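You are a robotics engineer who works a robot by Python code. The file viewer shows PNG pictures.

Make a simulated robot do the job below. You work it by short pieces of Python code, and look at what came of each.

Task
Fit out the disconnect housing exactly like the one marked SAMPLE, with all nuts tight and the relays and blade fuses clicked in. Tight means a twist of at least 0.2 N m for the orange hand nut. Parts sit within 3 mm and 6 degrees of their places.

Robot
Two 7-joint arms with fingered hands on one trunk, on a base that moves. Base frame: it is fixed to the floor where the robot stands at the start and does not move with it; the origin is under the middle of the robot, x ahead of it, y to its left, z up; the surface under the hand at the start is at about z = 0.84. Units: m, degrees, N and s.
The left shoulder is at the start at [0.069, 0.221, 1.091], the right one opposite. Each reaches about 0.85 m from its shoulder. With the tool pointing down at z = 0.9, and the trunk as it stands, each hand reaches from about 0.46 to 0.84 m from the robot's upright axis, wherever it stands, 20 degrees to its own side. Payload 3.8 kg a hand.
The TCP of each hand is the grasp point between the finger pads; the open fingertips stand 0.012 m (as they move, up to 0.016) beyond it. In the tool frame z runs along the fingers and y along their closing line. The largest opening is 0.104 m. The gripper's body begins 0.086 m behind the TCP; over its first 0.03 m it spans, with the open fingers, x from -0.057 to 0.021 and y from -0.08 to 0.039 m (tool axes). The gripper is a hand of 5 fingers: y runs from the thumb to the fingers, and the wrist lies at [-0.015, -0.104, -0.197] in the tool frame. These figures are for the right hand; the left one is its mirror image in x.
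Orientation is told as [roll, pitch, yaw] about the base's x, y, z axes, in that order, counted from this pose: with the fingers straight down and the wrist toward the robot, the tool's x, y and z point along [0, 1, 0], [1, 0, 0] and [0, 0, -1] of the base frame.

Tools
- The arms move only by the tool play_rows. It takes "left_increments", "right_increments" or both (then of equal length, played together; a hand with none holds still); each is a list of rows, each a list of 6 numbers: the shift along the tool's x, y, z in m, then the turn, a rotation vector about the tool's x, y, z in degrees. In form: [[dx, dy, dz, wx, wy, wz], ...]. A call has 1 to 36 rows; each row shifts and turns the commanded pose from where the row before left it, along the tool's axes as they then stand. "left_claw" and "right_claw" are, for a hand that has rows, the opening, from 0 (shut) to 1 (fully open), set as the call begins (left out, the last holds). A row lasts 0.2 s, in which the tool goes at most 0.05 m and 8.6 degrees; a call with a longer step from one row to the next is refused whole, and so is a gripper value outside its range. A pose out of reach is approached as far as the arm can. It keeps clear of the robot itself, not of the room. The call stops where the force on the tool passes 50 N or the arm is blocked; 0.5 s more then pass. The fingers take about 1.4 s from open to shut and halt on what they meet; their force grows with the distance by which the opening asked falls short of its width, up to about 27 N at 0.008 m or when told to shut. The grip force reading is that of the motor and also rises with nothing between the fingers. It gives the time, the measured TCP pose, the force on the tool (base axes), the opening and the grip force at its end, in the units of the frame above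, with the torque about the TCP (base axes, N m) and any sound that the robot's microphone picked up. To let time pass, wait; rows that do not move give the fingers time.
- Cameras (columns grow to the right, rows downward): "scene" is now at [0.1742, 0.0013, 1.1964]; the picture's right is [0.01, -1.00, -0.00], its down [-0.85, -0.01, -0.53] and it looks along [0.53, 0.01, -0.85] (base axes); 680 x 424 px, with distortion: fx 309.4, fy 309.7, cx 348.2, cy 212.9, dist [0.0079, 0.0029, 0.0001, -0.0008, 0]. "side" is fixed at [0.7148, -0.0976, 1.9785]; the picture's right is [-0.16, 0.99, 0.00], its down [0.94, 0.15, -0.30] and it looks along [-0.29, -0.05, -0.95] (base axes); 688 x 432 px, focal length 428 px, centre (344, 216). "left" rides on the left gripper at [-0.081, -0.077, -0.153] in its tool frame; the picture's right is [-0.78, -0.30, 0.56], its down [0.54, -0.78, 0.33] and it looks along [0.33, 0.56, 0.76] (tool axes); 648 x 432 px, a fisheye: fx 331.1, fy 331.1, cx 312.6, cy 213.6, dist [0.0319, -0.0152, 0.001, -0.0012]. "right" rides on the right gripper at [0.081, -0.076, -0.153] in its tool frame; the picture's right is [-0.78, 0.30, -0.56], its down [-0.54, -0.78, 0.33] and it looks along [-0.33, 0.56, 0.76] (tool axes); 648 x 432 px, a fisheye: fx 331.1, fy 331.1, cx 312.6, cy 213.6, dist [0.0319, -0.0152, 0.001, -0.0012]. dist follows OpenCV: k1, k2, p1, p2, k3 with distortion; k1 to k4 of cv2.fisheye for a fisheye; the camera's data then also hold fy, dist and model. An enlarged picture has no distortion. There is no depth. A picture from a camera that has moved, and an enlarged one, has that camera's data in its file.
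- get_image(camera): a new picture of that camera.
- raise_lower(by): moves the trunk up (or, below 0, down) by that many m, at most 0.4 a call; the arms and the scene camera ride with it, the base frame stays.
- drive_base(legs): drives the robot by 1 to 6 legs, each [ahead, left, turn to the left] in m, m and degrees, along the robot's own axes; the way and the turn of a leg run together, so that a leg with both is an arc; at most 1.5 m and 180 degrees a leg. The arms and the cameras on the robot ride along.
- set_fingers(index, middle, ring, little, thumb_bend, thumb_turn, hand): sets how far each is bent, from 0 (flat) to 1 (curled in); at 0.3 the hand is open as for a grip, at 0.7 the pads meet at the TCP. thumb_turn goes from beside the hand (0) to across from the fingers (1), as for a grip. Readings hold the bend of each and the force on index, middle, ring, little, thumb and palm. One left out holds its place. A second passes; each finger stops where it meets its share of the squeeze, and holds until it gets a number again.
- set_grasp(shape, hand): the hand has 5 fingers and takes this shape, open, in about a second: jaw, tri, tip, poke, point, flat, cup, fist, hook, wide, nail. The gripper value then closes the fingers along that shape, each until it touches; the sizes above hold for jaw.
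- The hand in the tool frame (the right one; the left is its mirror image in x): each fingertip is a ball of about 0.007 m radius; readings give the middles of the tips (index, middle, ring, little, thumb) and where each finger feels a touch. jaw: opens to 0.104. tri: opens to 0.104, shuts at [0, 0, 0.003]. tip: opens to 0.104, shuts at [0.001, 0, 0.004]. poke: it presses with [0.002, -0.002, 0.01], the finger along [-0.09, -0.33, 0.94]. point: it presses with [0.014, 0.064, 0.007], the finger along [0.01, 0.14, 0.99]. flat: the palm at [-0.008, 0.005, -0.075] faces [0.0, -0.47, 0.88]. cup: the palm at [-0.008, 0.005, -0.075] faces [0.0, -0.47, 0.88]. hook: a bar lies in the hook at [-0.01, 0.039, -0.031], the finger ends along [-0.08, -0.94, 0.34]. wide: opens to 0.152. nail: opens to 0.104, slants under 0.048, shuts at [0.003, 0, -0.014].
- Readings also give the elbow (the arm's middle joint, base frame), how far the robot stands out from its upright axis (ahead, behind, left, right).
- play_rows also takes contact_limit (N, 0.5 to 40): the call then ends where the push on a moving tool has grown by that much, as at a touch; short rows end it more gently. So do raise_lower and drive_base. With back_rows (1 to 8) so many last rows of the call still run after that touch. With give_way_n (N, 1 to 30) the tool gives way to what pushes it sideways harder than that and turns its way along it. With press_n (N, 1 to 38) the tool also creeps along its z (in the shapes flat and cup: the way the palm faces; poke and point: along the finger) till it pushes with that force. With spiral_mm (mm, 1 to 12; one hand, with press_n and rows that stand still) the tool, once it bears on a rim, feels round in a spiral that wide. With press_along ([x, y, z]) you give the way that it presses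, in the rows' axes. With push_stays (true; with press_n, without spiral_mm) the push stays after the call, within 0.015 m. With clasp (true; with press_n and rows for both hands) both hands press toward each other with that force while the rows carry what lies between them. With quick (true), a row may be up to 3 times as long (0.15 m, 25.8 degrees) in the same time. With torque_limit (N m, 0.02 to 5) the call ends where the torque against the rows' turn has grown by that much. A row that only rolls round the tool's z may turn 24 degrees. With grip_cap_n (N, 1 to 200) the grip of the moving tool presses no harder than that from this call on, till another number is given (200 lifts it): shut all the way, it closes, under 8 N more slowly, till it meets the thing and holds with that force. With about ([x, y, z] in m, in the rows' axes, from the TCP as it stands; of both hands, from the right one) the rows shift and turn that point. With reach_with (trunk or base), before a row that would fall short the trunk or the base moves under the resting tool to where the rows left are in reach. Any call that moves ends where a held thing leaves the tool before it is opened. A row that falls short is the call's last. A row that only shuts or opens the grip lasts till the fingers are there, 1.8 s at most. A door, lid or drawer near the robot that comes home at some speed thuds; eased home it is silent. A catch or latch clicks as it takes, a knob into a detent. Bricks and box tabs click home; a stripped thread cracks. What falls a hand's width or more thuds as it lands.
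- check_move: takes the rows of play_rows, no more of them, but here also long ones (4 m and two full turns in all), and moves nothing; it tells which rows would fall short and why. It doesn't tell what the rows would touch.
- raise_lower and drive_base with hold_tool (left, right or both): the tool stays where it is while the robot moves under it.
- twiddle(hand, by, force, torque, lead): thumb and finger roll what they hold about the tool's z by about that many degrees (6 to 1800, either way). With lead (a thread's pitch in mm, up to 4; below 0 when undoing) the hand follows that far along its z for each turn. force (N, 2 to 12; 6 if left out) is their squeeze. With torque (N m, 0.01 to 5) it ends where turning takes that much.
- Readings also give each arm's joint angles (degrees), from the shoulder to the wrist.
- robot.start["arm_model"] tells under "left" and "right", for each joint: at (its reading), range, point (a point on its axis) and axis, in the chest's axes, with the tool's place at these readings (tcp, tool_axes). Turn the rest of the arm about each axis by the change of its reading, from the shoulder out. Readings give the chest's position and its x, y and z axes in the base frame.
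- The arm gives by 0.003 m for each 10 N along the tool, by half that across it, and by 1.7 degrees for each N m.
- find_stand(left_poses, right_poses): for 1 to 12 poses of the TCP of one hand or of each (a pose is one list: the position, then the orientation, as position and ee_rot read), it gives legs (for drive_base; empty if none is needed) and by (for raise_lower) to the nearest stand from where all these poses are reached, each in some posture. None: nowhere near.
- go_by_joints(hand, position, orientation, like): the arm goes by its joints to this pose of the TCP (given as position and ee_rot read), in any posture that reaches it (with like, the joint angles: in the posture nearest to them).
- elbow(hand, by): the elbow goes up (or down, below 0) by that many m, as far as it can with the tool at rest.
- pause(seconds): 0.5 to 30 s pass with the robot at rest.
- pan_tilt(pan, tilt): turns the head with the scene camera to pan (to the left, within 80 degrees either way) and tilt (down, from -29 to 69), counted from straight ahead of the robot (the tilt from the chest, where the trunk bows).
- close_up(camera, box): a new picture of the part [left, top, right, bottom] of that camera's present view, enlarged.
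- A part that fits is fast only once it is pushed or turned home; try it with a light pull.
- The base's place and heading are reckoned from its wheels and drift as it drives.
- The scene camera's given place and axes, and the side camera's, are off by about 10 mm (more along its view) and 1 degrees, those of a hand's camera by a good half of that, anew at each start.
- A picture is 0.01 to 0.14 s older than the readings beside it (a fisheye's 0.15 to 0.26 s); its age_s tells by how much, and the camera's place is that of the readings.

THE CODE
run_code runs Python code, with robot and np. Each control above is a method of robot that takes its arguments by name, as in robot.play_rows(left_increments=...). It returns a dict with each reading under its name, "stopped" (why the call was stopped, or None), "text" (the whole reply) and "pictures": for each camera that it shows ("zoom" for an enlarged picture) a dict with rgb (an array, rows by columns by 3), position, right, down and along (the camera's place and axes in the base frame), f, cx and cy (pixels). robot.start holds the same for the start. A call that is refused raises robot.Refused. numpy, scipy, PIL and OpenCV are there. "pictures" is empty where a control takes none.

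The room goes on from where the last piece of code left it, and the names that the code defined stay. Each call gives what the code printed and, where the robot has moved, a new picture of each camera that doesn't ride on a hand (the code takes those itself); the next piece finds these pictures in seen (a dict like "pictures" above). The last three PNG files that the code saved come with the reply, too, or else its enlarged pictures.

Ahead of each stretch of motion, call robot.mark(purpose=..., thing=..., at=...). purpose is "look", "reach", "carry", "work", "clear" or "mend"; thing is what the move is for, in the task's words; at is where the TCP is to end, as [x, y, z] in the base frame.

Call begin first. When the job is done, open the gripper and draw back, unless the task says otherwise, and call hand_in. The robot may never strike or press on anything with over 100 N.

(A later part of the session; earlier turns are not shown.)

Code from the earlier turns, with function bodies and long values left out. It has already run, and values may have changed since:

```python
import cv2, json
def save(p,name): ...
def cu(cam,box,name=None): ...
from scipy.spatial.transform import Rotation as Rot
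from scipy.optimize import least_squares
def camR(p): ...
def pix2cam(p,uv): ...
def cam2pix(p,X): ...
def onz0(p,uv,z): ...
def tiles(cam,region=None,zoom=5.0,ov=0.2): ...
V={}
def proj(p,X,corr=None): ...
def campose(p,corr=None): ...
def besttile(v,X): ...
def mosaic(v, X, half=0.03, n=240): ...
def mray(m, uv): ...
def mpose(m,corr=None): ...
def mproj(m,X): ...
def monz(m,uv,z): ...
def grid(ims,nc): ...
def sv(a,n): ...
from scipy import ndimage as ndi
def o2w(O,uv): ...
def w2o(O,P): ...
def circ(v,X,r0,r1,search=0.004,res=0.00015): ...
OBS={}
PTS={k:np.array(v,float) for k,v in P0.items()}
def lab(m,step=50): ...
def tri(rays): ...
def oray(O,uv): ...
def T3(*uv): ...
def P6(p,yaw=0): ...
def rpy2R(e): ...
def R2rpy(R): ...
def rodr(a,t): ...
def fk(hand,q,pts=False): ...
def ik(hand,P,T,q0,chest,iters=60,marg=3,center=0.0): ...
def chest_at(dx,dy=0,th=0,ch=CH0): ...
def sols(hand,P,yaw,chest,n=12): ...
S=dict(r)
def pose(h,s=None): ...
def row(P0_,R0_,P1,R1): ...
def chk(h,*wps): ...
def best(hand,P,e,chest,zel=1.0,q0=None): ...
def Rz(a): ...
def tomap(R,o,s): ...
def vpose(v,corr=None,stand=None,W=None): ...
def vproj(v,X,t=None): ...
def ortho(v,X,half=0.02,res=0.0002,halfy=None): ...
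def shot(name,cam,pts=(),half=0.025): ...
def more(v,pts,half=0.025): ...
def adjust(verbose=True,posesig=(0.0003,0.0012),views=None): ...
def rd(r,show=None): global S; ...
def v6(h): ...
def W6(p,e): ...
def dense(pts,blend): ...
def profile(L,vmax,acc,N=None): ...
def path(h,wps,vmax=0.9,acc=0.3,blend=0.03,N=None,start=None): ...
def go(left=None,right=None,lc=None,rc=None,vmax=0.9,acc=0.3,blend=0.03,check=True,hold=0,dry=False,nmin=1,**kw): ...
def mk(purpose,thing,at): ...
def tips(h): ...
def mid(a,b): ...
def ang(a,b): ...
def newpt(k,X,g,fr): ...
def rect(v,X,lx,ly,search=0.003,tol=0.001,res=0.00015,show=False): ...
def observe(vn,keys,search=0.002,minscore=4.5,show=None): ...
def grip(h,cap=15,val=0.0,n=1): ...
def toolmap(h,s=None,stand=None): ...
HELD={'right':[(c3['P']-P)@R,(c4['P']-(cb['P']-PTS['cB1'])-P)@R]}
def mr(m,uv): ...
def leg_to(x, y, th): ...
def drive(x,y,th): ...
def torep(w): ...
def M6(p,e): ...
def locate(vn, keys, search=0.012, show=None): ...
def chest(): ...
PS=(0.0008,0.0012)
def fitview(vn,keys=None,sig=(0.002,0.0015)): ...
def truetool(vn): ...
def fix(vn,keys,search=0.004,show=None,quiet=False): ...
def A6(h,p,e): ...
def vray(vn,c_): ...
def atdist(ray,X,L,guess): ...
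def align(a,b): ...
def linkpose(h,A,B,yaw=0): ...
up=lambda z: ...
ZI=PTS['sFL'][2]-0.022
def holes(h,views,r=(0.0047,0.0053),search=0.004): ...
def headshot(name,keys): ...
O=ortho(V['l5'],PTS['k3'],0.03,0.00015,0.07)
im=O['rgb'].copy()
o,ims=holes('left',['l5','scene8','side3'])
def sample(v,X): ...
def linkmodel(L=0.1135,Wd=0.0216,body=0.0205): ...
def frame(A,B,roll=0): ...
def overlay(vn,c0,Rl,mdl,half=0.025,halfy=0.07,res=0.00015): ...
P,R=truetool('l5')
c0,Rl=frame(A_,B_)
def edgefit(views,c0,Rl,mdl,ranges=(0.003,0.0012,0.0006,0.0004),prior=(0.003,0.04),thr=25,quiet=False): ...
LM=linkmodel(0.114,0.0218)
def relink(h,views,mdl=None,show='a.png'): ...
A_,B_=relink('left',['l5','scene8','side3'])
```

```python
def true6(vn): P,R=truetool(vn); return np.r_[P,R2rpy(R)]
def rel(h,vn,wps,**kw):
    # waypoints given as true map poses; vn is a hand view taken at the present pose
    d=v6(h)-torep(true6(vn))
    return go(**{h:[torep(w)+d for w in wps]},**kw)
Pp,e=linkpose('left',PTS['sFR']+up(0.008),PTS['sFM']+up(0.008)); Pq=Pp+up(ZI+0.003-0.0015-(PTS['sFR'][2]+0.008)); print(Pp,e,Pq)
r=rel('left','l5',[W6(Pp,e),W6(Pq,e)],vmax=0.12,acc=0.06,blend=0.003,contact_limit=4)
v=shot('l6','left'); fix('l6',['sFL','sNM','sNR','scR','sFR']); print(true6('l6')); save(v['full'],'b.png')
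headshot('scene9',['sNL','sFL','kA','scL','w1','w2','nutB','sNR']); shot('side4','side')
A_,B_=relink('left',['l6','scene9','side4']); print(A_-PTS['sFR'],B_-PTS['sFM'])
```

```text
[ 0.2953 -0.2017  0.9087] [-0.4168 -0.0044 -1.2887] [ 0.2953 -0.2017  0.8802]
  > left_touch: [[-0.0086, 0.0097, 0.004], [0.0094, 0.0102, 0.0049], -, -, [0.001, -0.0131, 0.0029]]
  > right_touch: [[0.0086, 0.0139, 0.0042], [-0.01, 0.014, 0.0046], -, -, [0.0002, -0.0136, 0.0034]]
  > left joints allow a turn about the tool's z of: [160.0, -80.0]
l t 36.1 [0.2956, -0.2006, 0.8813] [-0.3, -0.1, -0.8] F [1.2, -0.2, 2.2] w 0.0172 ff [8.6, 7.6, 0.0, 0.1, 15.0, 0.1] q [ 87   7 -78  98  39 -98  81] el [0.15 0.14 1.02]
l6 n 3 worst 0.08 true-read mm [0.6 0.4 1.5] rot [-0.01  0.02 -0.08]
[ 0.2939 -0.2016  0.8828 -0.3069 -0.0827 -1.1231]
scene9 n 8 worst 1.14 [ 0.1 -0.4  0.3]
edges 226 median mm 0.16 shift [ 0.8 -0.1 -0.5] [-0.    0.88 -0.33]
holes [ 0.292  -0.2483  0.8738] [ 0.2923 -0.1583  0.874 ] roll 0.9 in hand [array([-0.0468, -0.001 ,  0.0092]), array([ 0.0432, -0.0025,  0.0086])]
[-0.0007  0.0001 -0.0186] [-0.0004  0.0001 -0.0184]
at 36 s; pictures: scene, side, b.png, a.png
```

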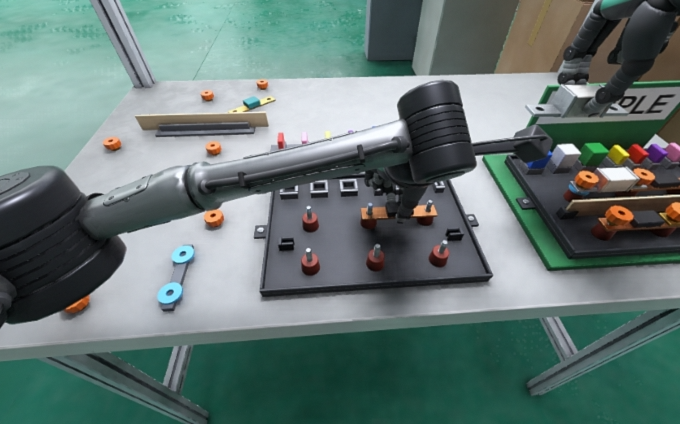

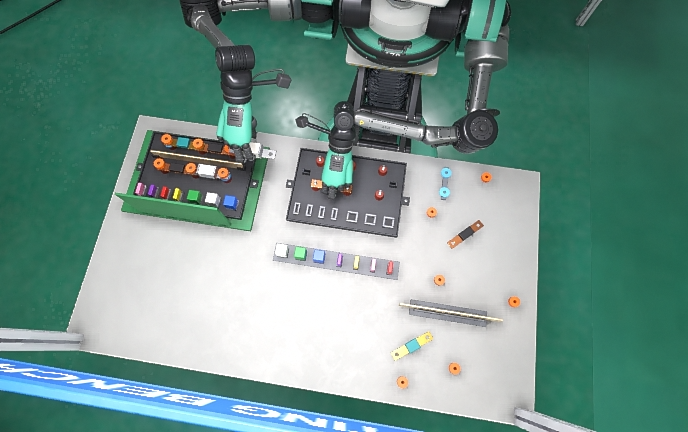

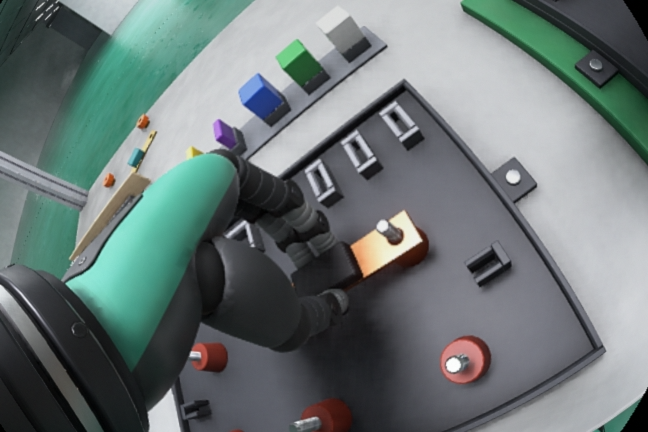

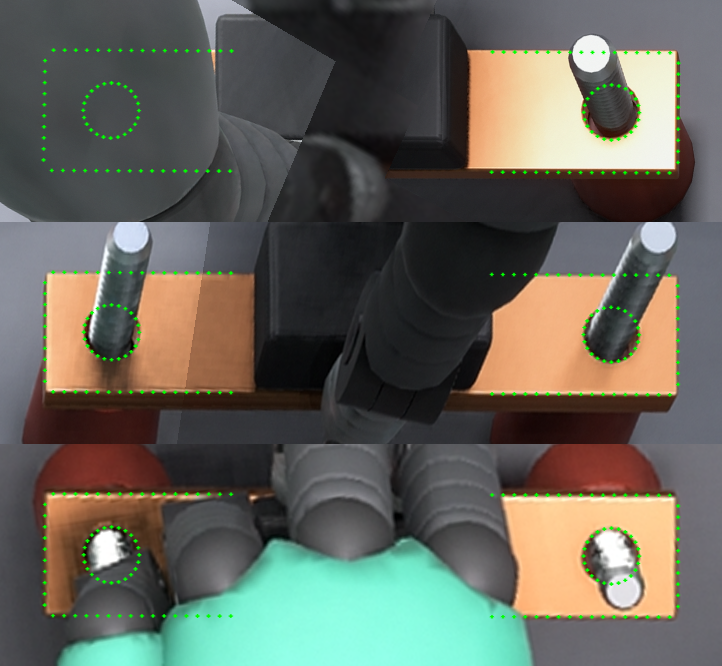

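```python
def go(left=None,right=None,lc=None,rc=None,vmax=0.9,acc=0.3,blend=0.03,check=True,hold=0,pre=0,dry=False,nmin=1,**kw):
    W={h:w for h,w in(('left',left),('right',right)) if w is not None}
    N=max(nmin,max(len(path(h,w,vmax,acc,blend)) for h,w in W.items()))
    a={h+'_increments':[[0.]*6]*pre+path(h,w,vmax,acc,blend,N)+[[0.]*6]*hold for h,w in W.items()}
    if check or dry:
        t=robot.check_move(**a)['text']
        if dry: print(N,'rows',t); return
        if 'short' in t: raise RuntimeError(t)
    if lc is not None: a['left_claw']=float(lc)
    if rc is not None: a['right_claw']=float(rc)
    return rd(robot.play_rows(**a,**kw),list(W))
def rd(r,show=None):
    S.update({k:v for k,v in r.items() if k not in('pictures',)})
    if r.get('stopped'): print('STOPPED:',r['stopped'])
    keys=[l.split(':')[0] for l in robot.start['text'].split('\n')]
    for l in r['text'].split('\n'):
        k=l.split(':')[0]
        if k in keys or l==r.get('stopped') or 'joints allow' in k: continue
        if ('_touch' in k or 'mean force' in k) and k.split('_')[0] not in (show or []): continue
        print('  >',l)
    for h in (show or []):
        print(h[0],'t',S['t'],S[h+'_position'],S[h+'_ee_rot'],'F',S[h+'_ft_force'],'w',S[h+'_width'],'ff',S[h+'_finger forces'],'q',np.round(S[h+'_joint angles']).astype(int),'el',np.round(S[h+'_elbow'],2))
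    return r
def forget(*vns):
    for k in list(OBS):
        if k[0] in vns: OBS.pop(k)
forget('scene9')
W2=PTS['w2'].copy(); p=v6('left')
mk('clear','copper link',p[:3]+up(0.05))
go(left=[W6(p[:3]+up(0.045),p[3:])],lc=0.43,pre=2,acc=0.2)
mk('reach','blue washer',W2+up(0.003))
go(left=[M6([0.28,0.0,0.94],-55),M6(W2+up(0.075),-88),A6('left',W2+up(0.03),-90)],blend=0.04,hold=1)
v=shot('l7','left'); fix('l7',['w1','w2','scL','sNL','sFL','nutB'],show='a.png'); save(v['full'],'b.png'); print(true6('l7'),W2)
```

```text
l t 38.8 [0.2961, -0.1999, 0.9245] [-0.2, 0.0, -0.8] F [0.3, -0.2, 0.2] w 0.0442 ff [0.0, 0.1, 0.0, 0.0, 0.1, 0.0] q [  91    6  -75   98   43 -101   80] el [0.16 0.13 1.04]
l t 42.4 [0.2554, 0.1115, 0.8809] [0.0, -0.1, -89.8] F [-0.3, -0.2, -0.5] w 0.0443 ff [0.0, 0.0, 0.0, 0.0, 0.0, 0.0] q [ 69  66 -53 109 109 -77 -54] el [-0.01  0.39  1.03]
l7 n 4 worst 0.05 true-read mm [-1.4  0.5  0.5] rot [ 0.02  0.01 -0.01]
[  0.2531   0.1108   0.8814  -0.01    -0.0818 -90.0567] [0.2529 0.1114 0.8524]
at 42 s; pictures: scene, side, a.png, b.png
```

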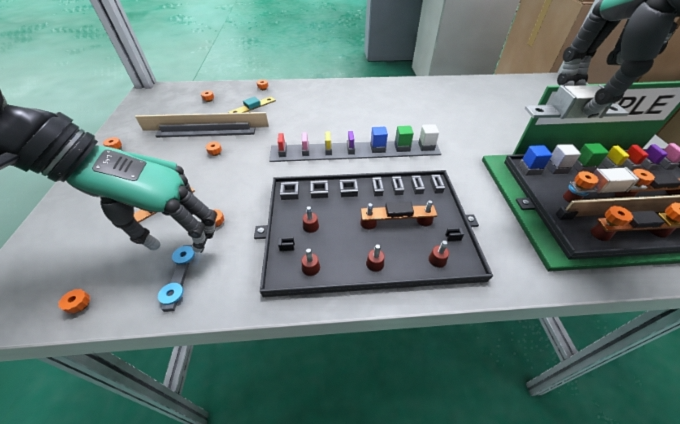

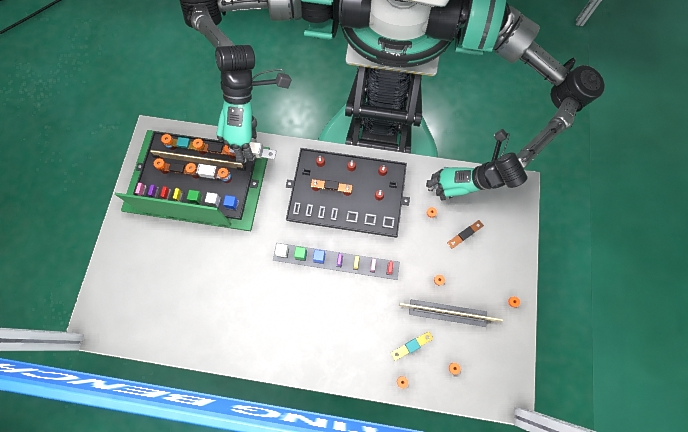

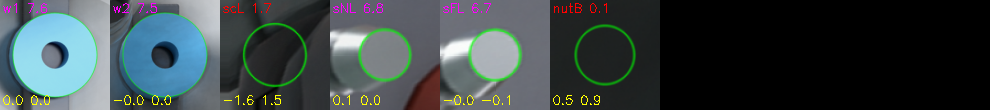

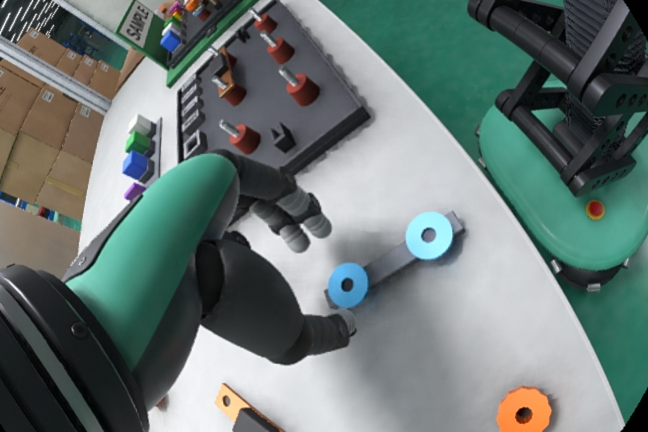

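```python
O=ortho(V['l7'],PTS['w2'],0.022,0.0001); O2=ortho(V['scene7'],PTS['w2'],0.022,0.0001)
sv(grid([O['rgb'],O2['rgb']],2),'a.png'); 
for O_ in (O,O2): d=PTS['w2']-O_['o']; print(d/abs(d[2]))
print(circ(V['l7'],PTS['w2'],0.004,0.0055,0.001)['r'],tips('left'))
```

```text
[ 0.4177 -0.4148 -1.    ]
[ 0.731   0.5624 -1.    ]
0.0046447443089812435 [[-0.0091  0.0283  0.0042]
 [ 0.0093  0.0289  0.0033]
 [ 0.0245 -0.0064 -0.0548]
 [ 0.036  -0.0077 -0.0621]
 [ 0.0001 -0.03    0.0027]]
at 42 s; pictures: a.png
```

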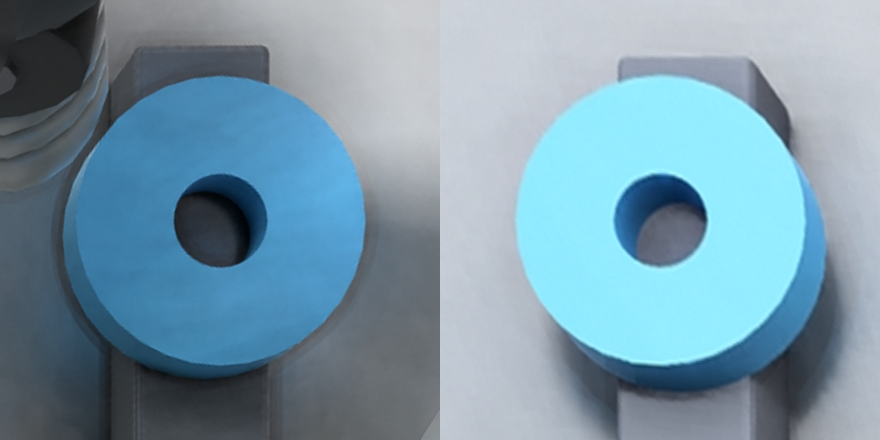

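```python
rel('left','l7',[W6([W2[0],W2[1]+0.0005,0.8553],-90)],vmax=0.2,acc=0.08,hold=1)
v=shot('l8','left'); fix('l8',['w1','w2','sNL','sFL']); print(true6('l8'),W2)
```

```text
l t 43.7 [0.2537, 0.1123, 0.8563] [0.0, -0.1, -89.8] F [0.4, 1.0, -0.9] w 0.0443 ff [0.0, 0.1, 0.0, 0.0, 0.0, 0.0] q [ 66  67 -54 108 108 -74 -56] el [-0.01  0.39  1.02]
l8 n 4 worst 0.03 true-read mm [-0.5 -1.3  1.4] rot [-0.01 -0.01  0.01]
[  0.2523   0.1098   0.8577   0.0056  -0.1124 -90.0333] [0.2529 0.1114 0.8524]
at 44 s; pictures: scene, side, 461_zoom.png, 462_zoom.png, 463_zoom.png
```

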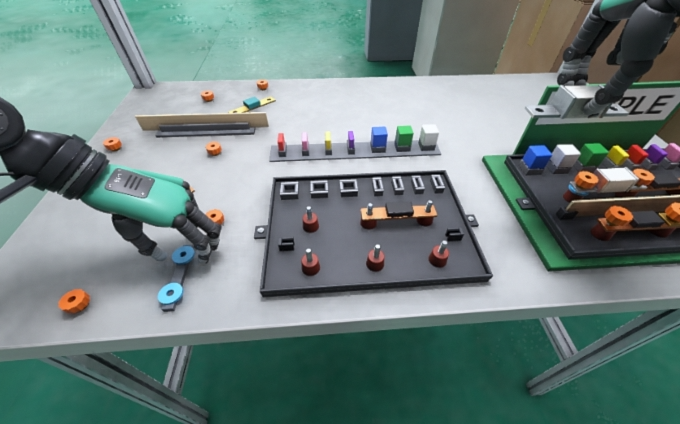

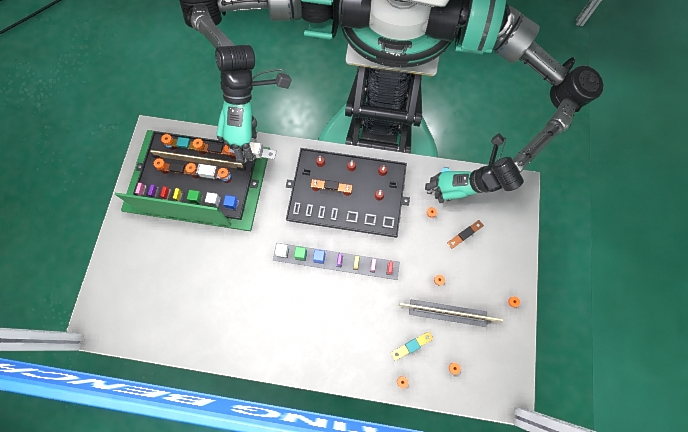

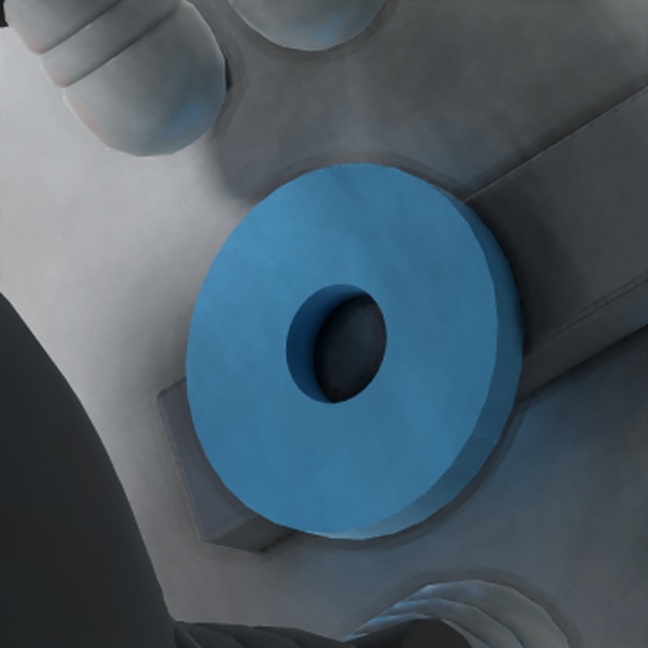

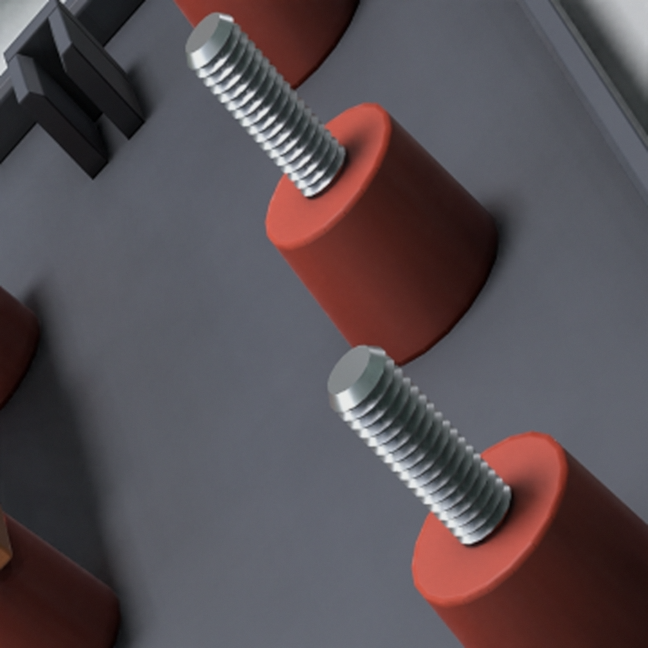

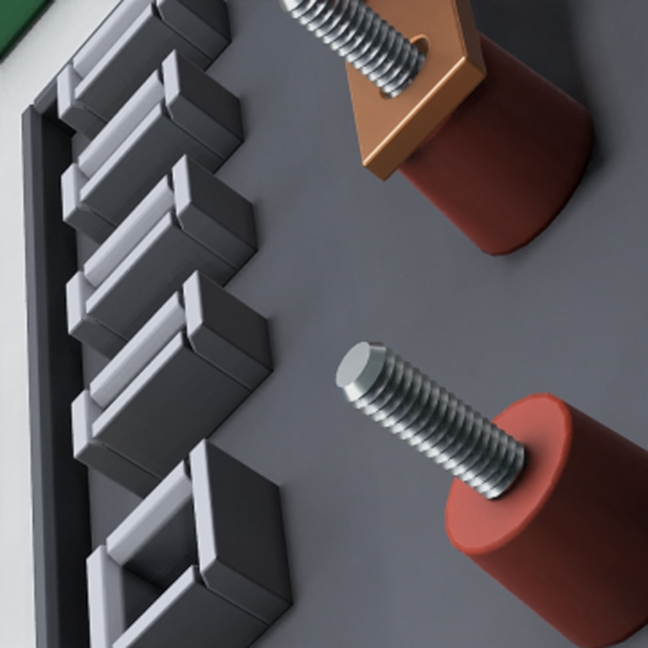

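```python
rd(robot.pause(seconds=0.5),['left'])
v=shot('l9','left'); fix('l9',['w1','w2','sNL','sFL']); print(true6('l9'),V['l9']['full']['age_s'],V['l8']['full']['age_s'],V['l9']['full']['position'],V['l8']['full']['position'])
sv(v['full']['rgb'],'a.png')
```

```text
> left_mean force: [-0.28, -0.06, 0.37]
l t 44.2 [0.2536, 0.1123, 0.8564] [0.0, -0.1, -89.8] F [0.5, 0.9, 0.0] w 0.0443 ff [0.0, 0.0, 0.0, 0.0, 0.0, 0.0] q [ 66  67 -54 109 108 -74 -56] el [-0.01  0.39  1.02]
l9 n 4 worst 0.03 true-read mm [-0.5 -1.1  0.6] rot [-0.   -0.01 -0.  ]
[  0.2522   0.1101   0.857    0.0072  -0.1032 -90.0507] 0.195 0.183 [0.1717 0.188  1.0091] [0.1718 0.188  1.009 ]
at 44 s; pictures: scene, side, a.png
```

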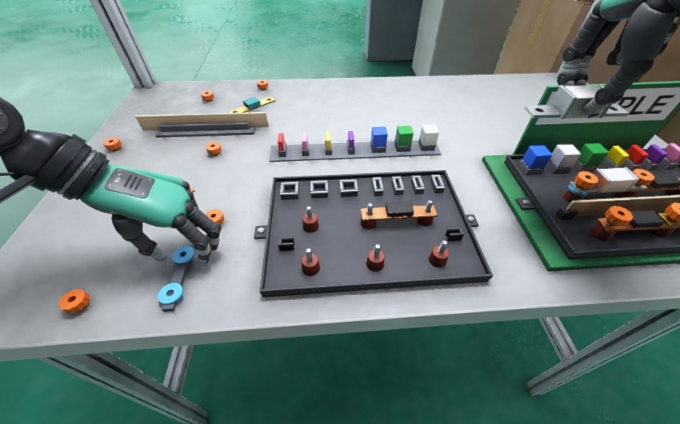

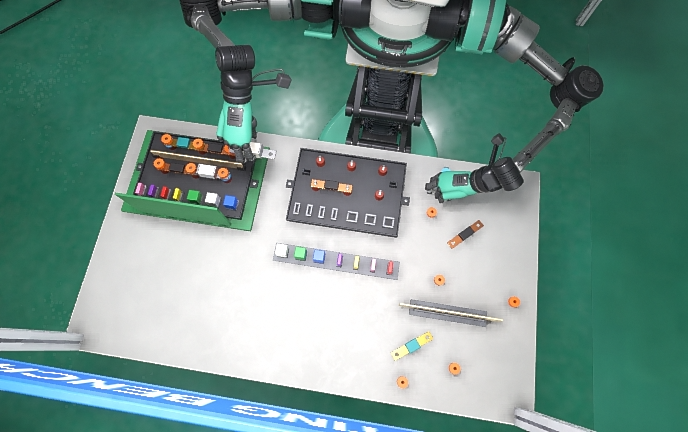

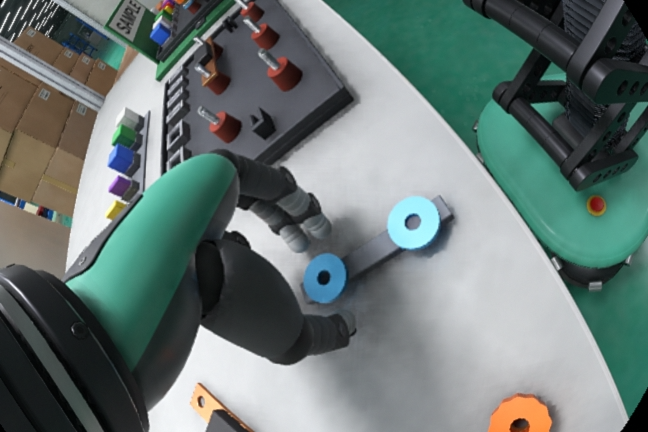

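```python
forget('l7','l8','l6','l1')
rel('left','l9',[W6([W2[0],W2[1]+0.0003,0.8550],-90)],vmax=0.2,acc=0.08,hold=2)
v=shot('l10','left'); fix('l10',['w1','w2','sNL','sFL']); print(true6('l10'),W2)
if abs(true6('l10')[2]-0.8552)<0.0008:
    grip('left',10)
    v=shot('l11','left',['w2'],0.03); fix('l11',['w1','sNL','sFL']); print(true6('l11')); sv(v['tiles'][0]['rgb'],'a.png')
```

```text
> left_mean force: [-0.29, 0.42, 0.29]
l t 45.0 [0.2532, 0.1142, 0.8542] [0.0, 0.4, -89.7] F [0.0, 0.3, -0.5] w 0.0443 ff [0.0, 0.0, 0.0, 0.0, 0.0, 0.0] q [ 66  67 -54 108 107 -74 -56] el [-0.01  0.39  1.02]
l10 n 4 worst 0.04 true-read mm [-1.6 -0.1  0.2] rot [-0.01  0.03  0.04]
[  0.2507   0.1129   0.8544  -0.0298   0.3917 -89.9055] [0.2529 0.1114 0.8524]
at 45 s; pictures: scene, side, 476_zoom.png, 477_zoom.png, 478_zoom.png
```

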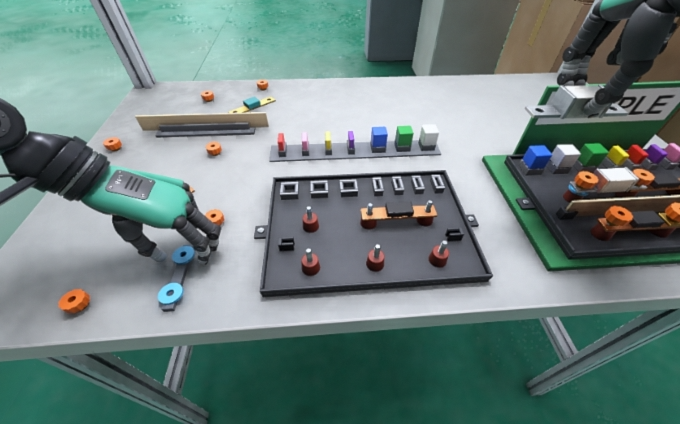

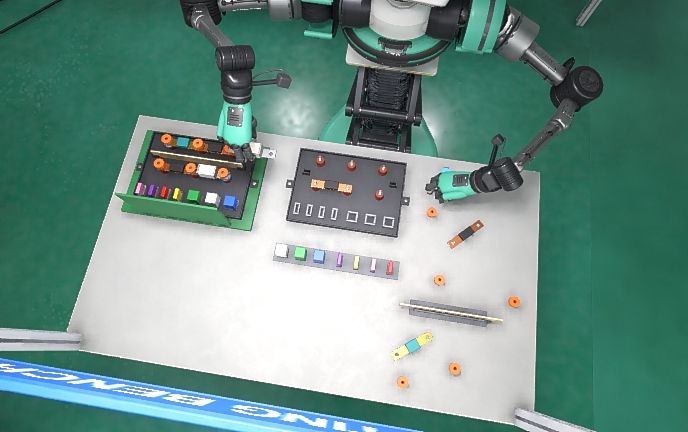

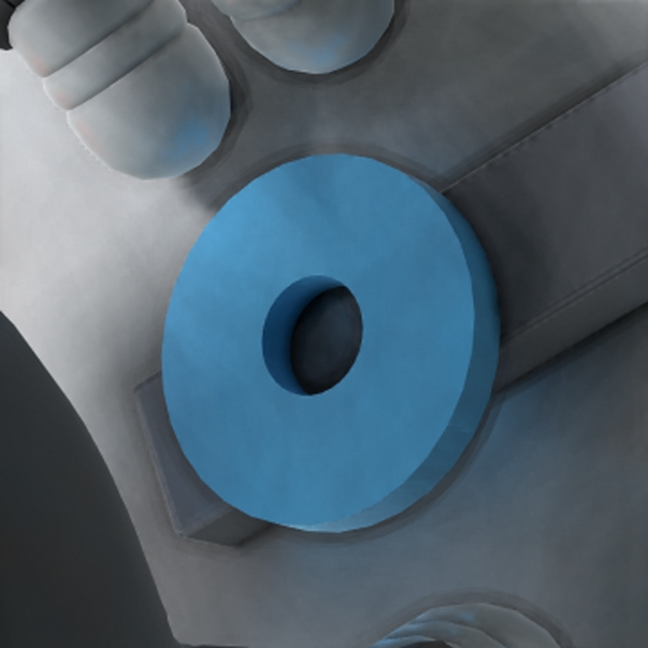

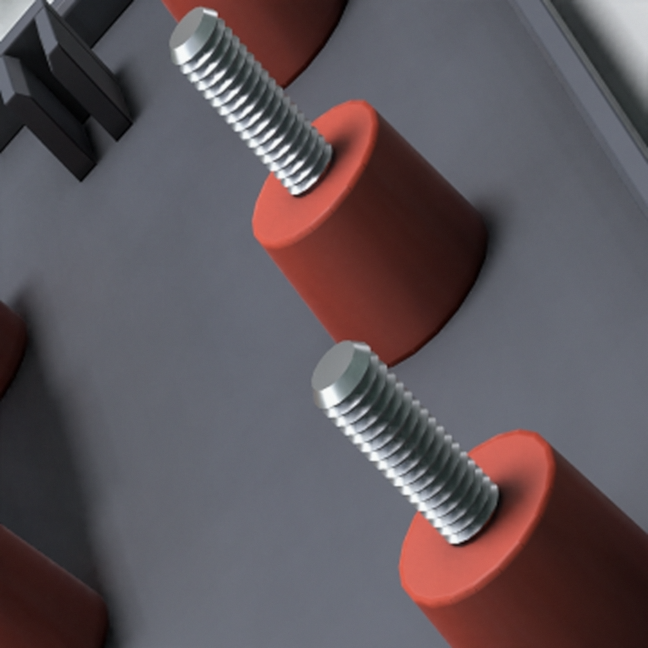

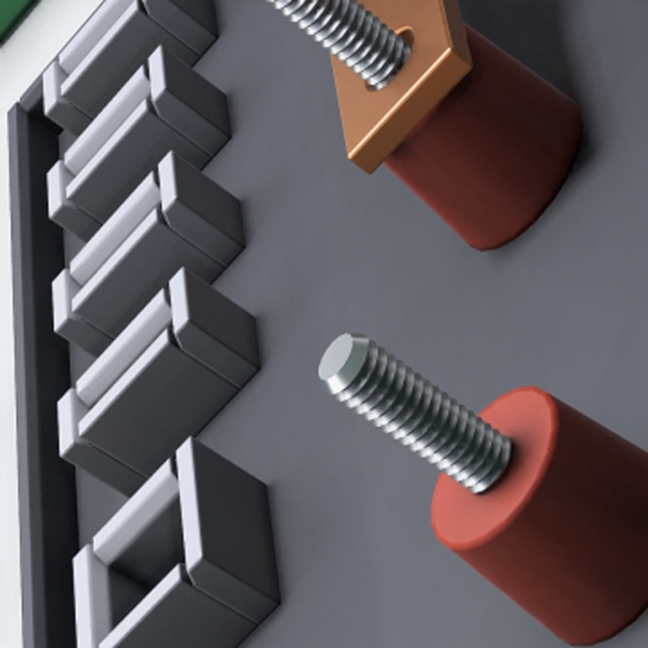

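```python
grip('left',10)
v=shot('l11','left',['w2'],0.03); fix('l11',['w1','sNL','sFL']); print(true6('l11')); sv(v['tiles'][0]['rgb'],'a.png')
```

```text
> left_mean force: [-0.07, 0.36, 0.05]
  > left_touch: [[-0.0059, 0.0125, 0.0042], [0.0068, 0.0129, 0.0047], -, -, [0.0008, -0.014, 0.0036]]
l t 46.7 [0.2532, 0.1143, 0.8542] [0.0, 0.4, -89.7] F [-0.8, -0.4, 0.6] w 0.0218 ff [2.9, 4.2, 0.1, 0.1, 6.1, 0.1] q [ 66  67 -54 108 107 -74 -56] el [-0.01  0.39  1.02]
[[-0.0073, 0.0157, 0.0041], [0.0094, 0.0167, 0.0042], [-0.0009, -0.0187, 0.0035]] 7.0
l11 n 3 worst 0.04 true-read mm [-1.6 -0.1  0.3] rot [-0.    0.02  0.03]
[  0.2507   0.1131   0.8545  -0.0241   0.3997 -89.9186]
at 47 s; pictures: scene, side, a.png
```

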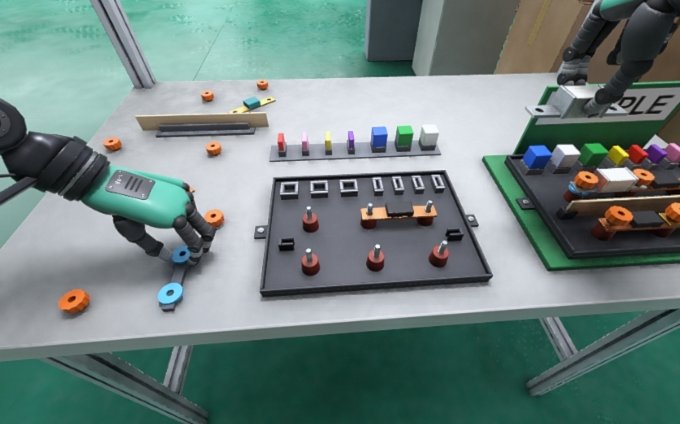

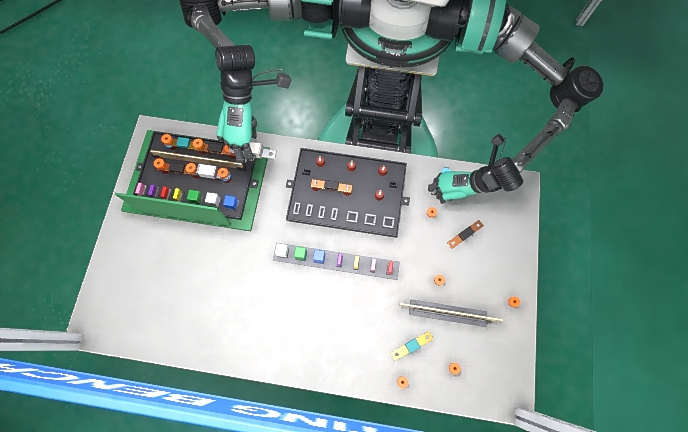

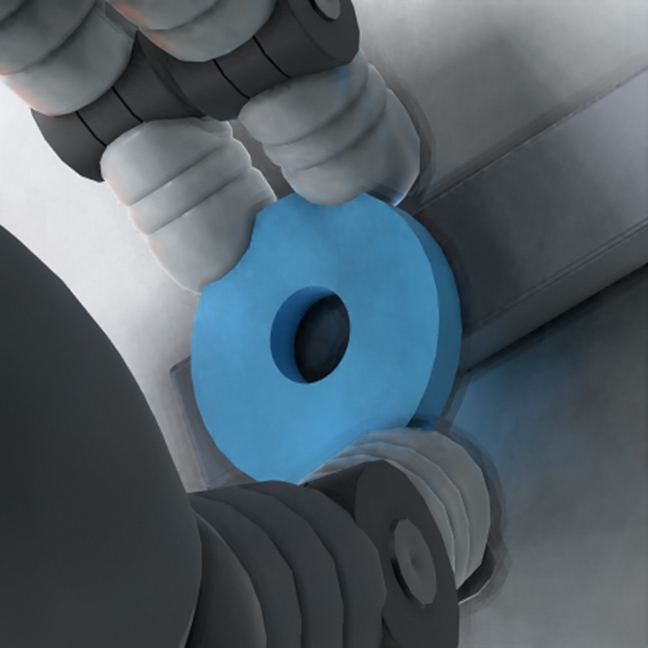

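```python
def ringmodel(ro,ri,n=36):
    pts=[];nr=[]
    for r_,m in((ro,n),(ri,24)):
        if r_ is None: continue
        for a in np.linspace(0,2*np.pi,m,endpoint=False): pts.append([r_*np.cos(a),r_*np.sin(a),0]); nr.append([np.cos(a),np.sin(a),0])
    return np.array(pts),np.array(nr)
WM=ringmodel(0.0145,0.00465)
def rering(h,views,mdl,ri,show='a.png',ranges=(0.001,0.0006,0.0004)):
    P,R=truetool(views[0]); X=P+R@HELD[h][0]; rays=[]
    for vn in views:
        more(V[vn],[X],0.022); c_=circ(V[vn],X,ri-0.0003,ri+0.0003,0.004)
        if c_ is not None and c_['score']>4.8: rays.append(vray(vn,c_)); print(' ',vn,round(c_['score'],1),((c_['P']-X)*1000).round(1)[:2],end=';')
    if len(rays)>1: X,e=tri(rays); print(' tri',X,e)
    elif rays: o,d=rays[0]; X=o+d*((X-o)@d)
    c0,Rl=edgefit(views,X,np.eye(3),mdl,ranges,prior=(0.001,0.08))
    HELD[h]=[(c0-P)@R,Rl[:,2]@R]; print('centre',c0,'normal',Rl[:,2],'in hand',HELD[h][0])
    if show: sv(grid([overlay(vn,c0,Rl,mdl,0.02,0.02,0.00012) for vn in views],3),show)
    return c0,Rl[:,2]
P,R=truetool('l11'); c_=circ(V['l11'],PTS['w2'],0.0044,0.0049,0.003); HELD['left']=[(c_['P']-P)@R]; print(HELD['left'])
def overpose(h,X,yaw): R=rpy2R([0,0,yaw]); return X-R@HELD[h][0]
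Pp=overpose('left',PTS['sFL']+up(0.012),-80)
mk('carry','blue washer',[Pp[0],Pp[1],ZI+0.005])
p=v6('left')
go(left=[W6(p[:3]+up(0.075),-88),M6(Pp+up(0.03),-80),M6(Pp,-80)],blend=0.035,hold=2,vmax=0.7,acc=0.25)
v=shot('l12','left'); fix('l12',['sNL','sNM','sNR','sFM','sFR','scR','w1']); print(true6('l12')); save(v['full'],'b.png')
headshot('scene10',['sNL','sNM','sFR','scL','w1','sNR']); shot('side5','side')
c0,n0=rering('left',['l12','scene10','side5'],WM,0.00465); print(c0-PTS['sFL'])
```

```text
[array([0.0031, 0.0013, 0.0021])]
  > left_mean force: [0.17, 0.26, -0.36]
  > left_touch: [[-0.0073, 0.0112, 0.0041], [0.0079, 0.0124, 0.0043], -, -, [0.0011, -0.014, 0.003]]
l t 49.5 [0.2913, -0.0668, 0.904] [0.0, -0.4, -79.8] F [0.9, -0.1, 0.1] w 0.0209 ff [2.3, 3.8, 0.0, 0.0, 6.0, 0.0] q [ 81  39 -62 104  90 -72 -21] el [0.1  0.3  1.01]
l12 n 5 worst 0.04 true-read mm [-1.7 -0.8  0.8] rot [-0.01  0.02 -0.1 ]
[  0.2879  -0.0689   0.9048  -0.0169  -0.4043 -80.1502]
scene10 n 6 worst 0.07 [-0.3 -0.   0.1]
  l12 7.4 [0.3 1.8];  scene10 7.4 [0.6 2.1]; tri [ 0.291  -0.0676  0.9035] [np.float64(0.01), np.float64(0.01)]
edges 96 median mm 0.01 shift [ 0.  0. -0.] [-0.51  1.39  0.01]
centre [ 0.291  -0.0676  0.9035] normal [0.0242 0.0088 0.9997] in hand [ 0.0033 -0.0008  0.0013]
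[-0.0018  0.0009  0.0112]
at 50 s; pictures: scene, side, b.png, a.png
```

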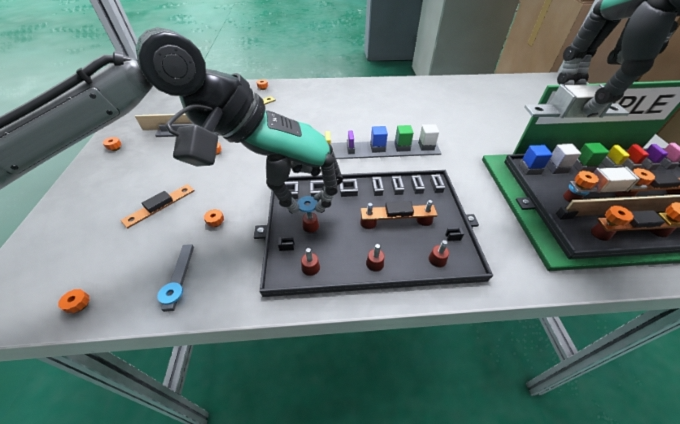

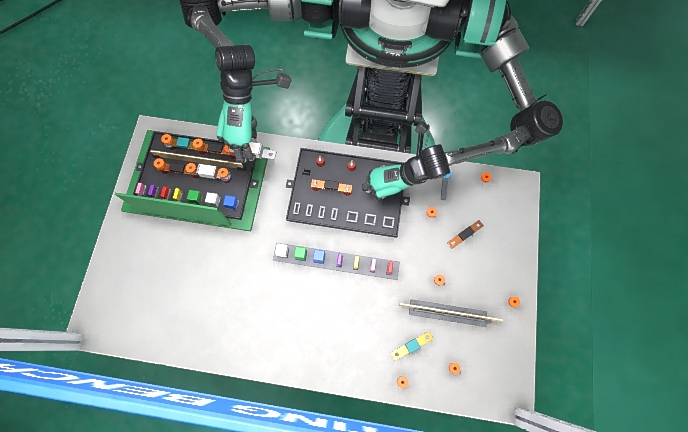

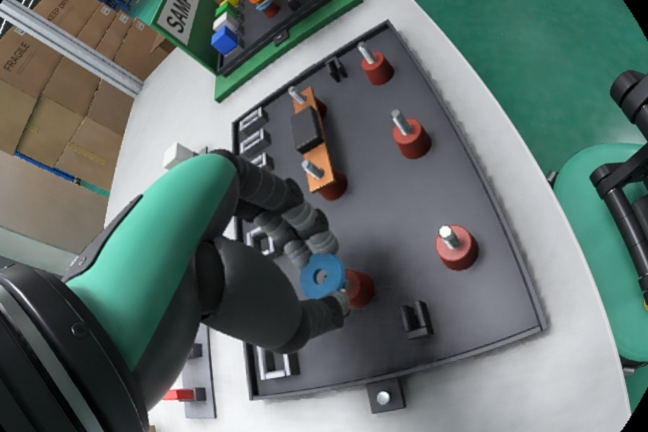

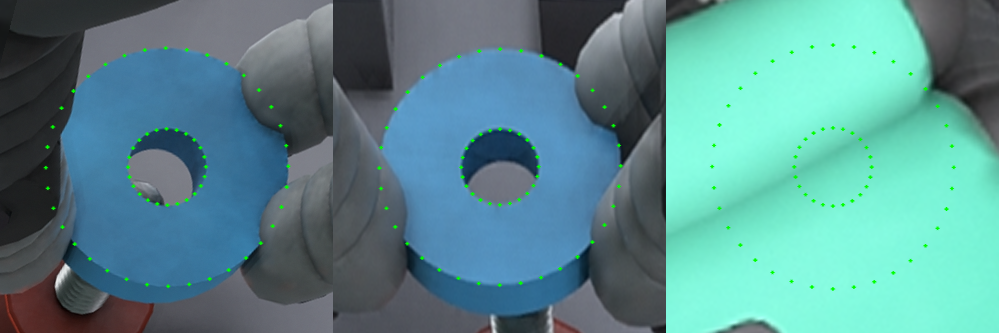

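```python
def lower(h,vn,c0,X,zs,yawd=0,**kw):
    t=true6(vn); wps=[]
    for z in zs:
        w=t.copy(); w[:3]+=np.array([X[0],X[1],z])-c0; wps.append(w)
    a=dict(vmax=0.12,acc=0.06,blend=0.002,contact_limit=3); a.update(kw)
    return rel(h,vn,wps,**a)
ZS=PTS['sFL'][2]
r=lower('left','l12',c0,PTS['sFL'],[ZS+0.006,ZI+0.0025])
v=shot('l13','left'); fix('l13',['sNL','sNM','sNR','sFM','sFR','scR']); print(true6('l13'))
P,R=truetool('l13'); print('washer top',P+R@HELD['left'][0],ZI+0.0033); more(v,[P],0.03); sv(v['tiles'][-1]['rgb'],'a.png')
```

```text
> left_touch: [[-0.0066, 0.0113, 0.0039], [0.008, 0.0114, 0.0039], -, -, [0.0012, -0.0133, 0.0028]]
l t 51.3 [0.2947, -0.0678, 0.8758] [0.0, -0.4, -79.8] F [0.1, -0.1, 1.3] w 0.0209 ff [2.4, 3.8, 0.0, 0.0, 6.2, 0.1] q [ 78  39 -64 103  88 -69 -23] el [0.09 0.29 1.  ]
l13 n 5 worst 0.04 true-read mm [-0.3 -2.4  1.7] rot [-0.04 -0.01  0.02]
[  0.2927  -0.0715   0.8775   0.0025  -0.4418 -80.0277]
washer top [ 0.2958 -0.0702  0.8763] 0.8736533700353197
at 51 s; pictures: scene, side, a.png
```

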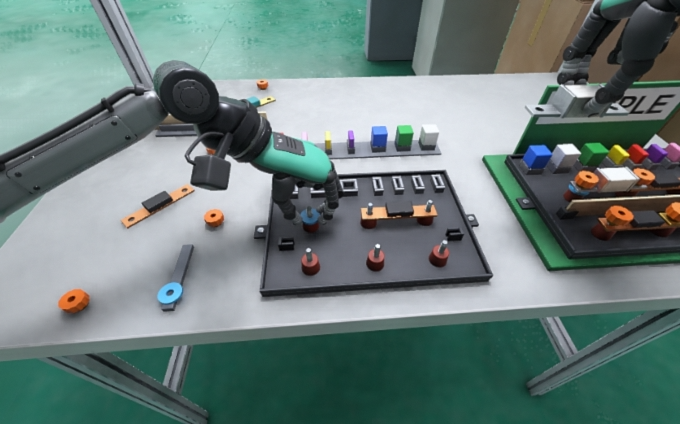

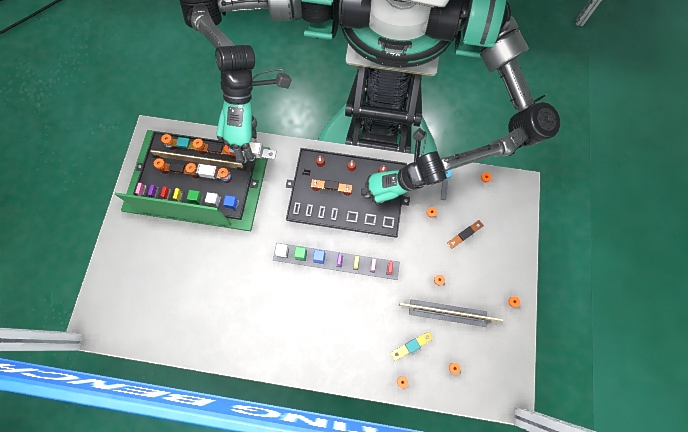

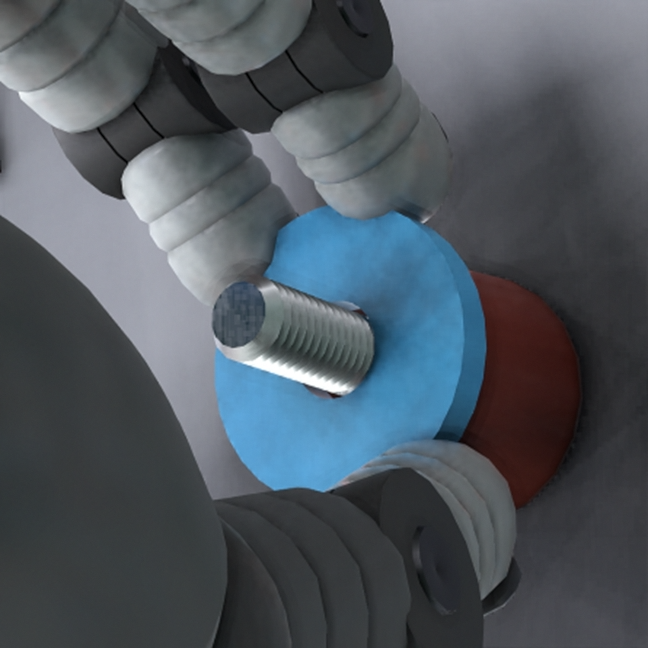

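```python
forget('l13')
W1=PTS['w1'].copy(); p=v6('left')
mk('clear','blue washer',p[:3]+up(0.05))
go(left=[W6(p[:3]+up(0.045),p[3:]),M6(W1+up(0.075)+[0.02,-0.03,0],-88),M6(W1+up(0.05),-90),M6(W1+up(0.022),-90)],lc=0.43,pre=3,hold=2,blend=0.025,vmax=0.7,acc=0.2)
v=shot('l14','left'); fix('l14',['w1','scL','sNL','sFL','sNM','nutA'],show='a.png'); print(true6('l14'),W1)
headshot('scene11',['sNL','sNM','sFR','sFL','sFM','scL','sNR','nutC'])
c_=circ(V['scene11'],[*PTS['sFL'][:2],ZI+0.0033],0.014,0.015,0.003); print('washer',c_['P']-PTS['sFL'],c_['score'])
adjust(posesig=PS)
```

```text
> left_mean force: [-0.08, -0.23, -0.05]
l t 55.9 [0.1941, 0.1131, 0.8735] [0.2, 0.0, -90.0] F [0.3, 0.5, -0.1] w 0.0443 ff [0.1, 0.0, 0.0, 0.0, 0.1, 0.0] q [ 63  78 -51 122 112 -70 -53] el [-0.06  0.41  1.05]
l14 n 4 worst 0.04 true-read mm [-0.7  0.1  1.2] rot [-0.02 -0.01  0.06]
[  0.1925   0.1123   0.8747   0.2088  -0.0244 -90.1908] [0.1929 0.1114 0.8524]
scene11 n 8 worst 0.08 [-0.1  0.1  0.1]
washer [ 0.0011 -0.0007 -0.0187] 6.890198565358657
scene [-2.  -8.4 -7.8] [ 0.05 -0.46 -0.21] +- [0.6 0.5 0.6]
side [-2.  -2.7 -3.6] [-0.1  -0.04  0.23] +- [1.3 1.4 1.4]
left [-3.4  2.5 -1.1] [ 0.55 -0.3   0.54] +- [0.5 0.6 0.6]
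right [-4.2 -7.1 -0.8] [-0.02  0.34 -0.37] +- [0.7 0.7 0.7]
{'link': 0.8442, 'nut': 0.8584, 'scr': 0.8479, 'sock': 0.8633, 'stud': 0.8923, 'w': 0.8523} stands {1: (np.float64(-0.1), np.float64(0.1), np.float64(-0.22)), 2: (np.float64(-1.6), np.float64(0.1), np.float64(-0.25))}
rms mm 0.055 worst [(('scene0', 'k4'), 0.18), (('right0', 'sNR'), 0.16), (('right0', 'k4'), 0.15), (('side0', 'cA1'), 0.13)] sig [0.7 0.7 0.4]
view resid {'l10': (0.58, 0.04), 'l11': (0.56, 0.03), 'l12': (0.87, 0.09), 'l14': (0.84, 0.06), 'l3': (0.39, 0.01), 'l4': (0.4, 0.01), 'l5': (0.22, 0.03), 'l9': (0.95, 0.02), 'left0': (1.49, 0.02), 'r1': (0.8, 0.03), 'r2': (0.93, 0.02), 'right0': (0.96, 0.05), 'scene0': (0.39, 0.02), 'scene1': (0.34, 0.01), 'scene10': (0.21, 0.02), 'scene11': (0.18, 0.02), 'scene2': (0.17, 0.01), 'scene3': (0.13, 0.01), 'scene5': (0.18, 0.01), 'scene6': (0.13, 0.01), 'scene7': (0.16, 0.01), 'scene8': (0.22, 0.01), 'side0': (0.09, 0.01), 'side1': (0.05, 0.01)}
at 56 s; pictures: scene, side, a.png
```

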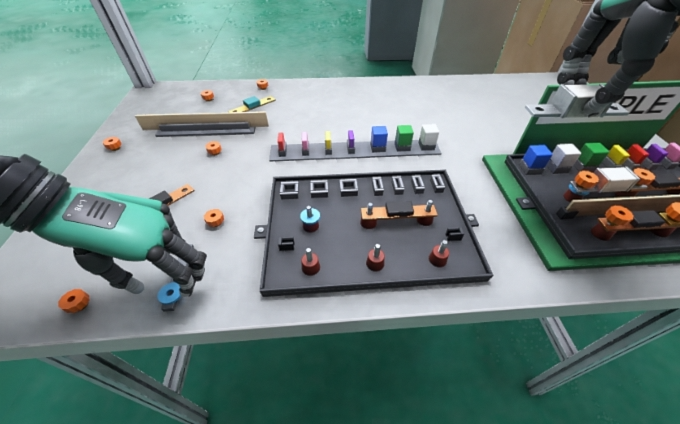

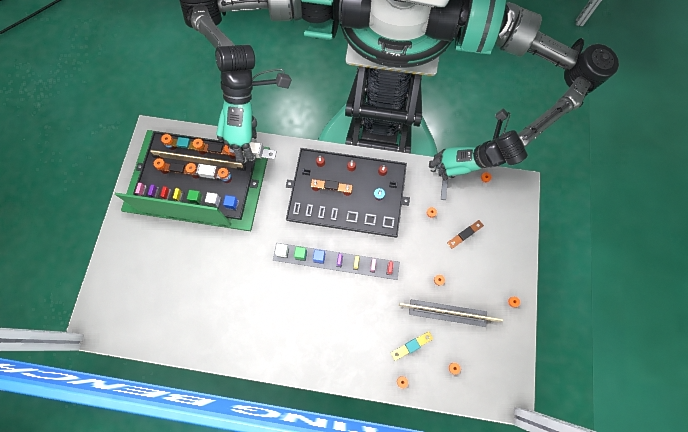

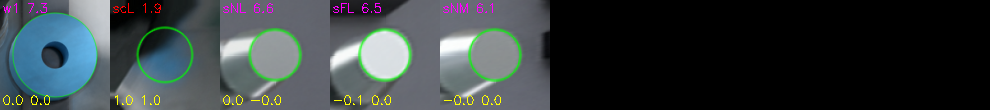

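```python
ZS=PTS['sFL'][2]; ZI=ZS-0.022
Pp,e=linkpose('right',PTS['sFL']+up(0.012),PTS['sFM']+up(0.012)); print(Pp,e)
mk('carry','white fuse',[Pp[0],Pp[1],ZI+0.022])
go(right=[M6(Pp+up(0.05),e),M6(Pp,e)],blend=0.025,hold=2,vmax=0.7,acc=0.2)
v=shot('r4','right'); fix('r4',['sNL','sNM','sNR','sFR','scL','w1','nutB'],show='c.png'); print(true6('r4')); save(v['full'],'b.png')
headshot('scene12',['sNL','sNM','sFR','scL','nutC','sNR']); shot('side6','side')
LMW=linkmodel(0.114,0.0218,0.027)
A_,B_=relink('right',['r4','scene12','side6'],LMW); print(A_-PTS['sFL'],B_-PTS['sFM'])
```

```text
[ 0.2936 -0.1125  0.9195] [ 0.1312 -0.002   1.383 ]
  > right_mean force: [-0.22, -0.3, -1.07]
  > right_touch: [[0.0096, 0.0139, 0.004], [-0.009, 0.0148, 0.0046], -, -, [0.0, -0.0147, 0.003]]
r t 59.1 [0.2955, -0.1115, 0.9205] [0.3, -0.2, 1.7] F [-1.2, 0.1, -1.2] w 0.0214 ff [6.9, 7.1, 0.1, 0.0, 14.2, 0.0] q [ 101   35  -85  118 -125   88  -99] el [ 0.12 -0.45  1.09]
r4 n 5 worst 0.04 true-read mm [ 2.  -1.2 -0. ] rot [-0.03 -0.02 -0.02]
[ 0.2955 -0.1139  0.9205  0.2741 -0.224   1.4317]
scene12 n 6 worst 0.04 [-0.1  0.1  0.2]
edges 245 median mm 0.09 shift [-1.8  1.9  0.7] [0.51 0.34 0.86]
holes [ 0.2925 -0.0681  0.9065] [ 0.2938 -0.1581  0.9054] roll -0.3 in hand [array([ 0.0458, -0.0019,  0.0142]), array([-0.0442, -0.0028,  0.0148])]
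[-0.0005  0.0006  0.0142] [0.0009 0.0006 0.0132]
at 59 s; pictures: scene, side, c.png, b.png, a.png
```

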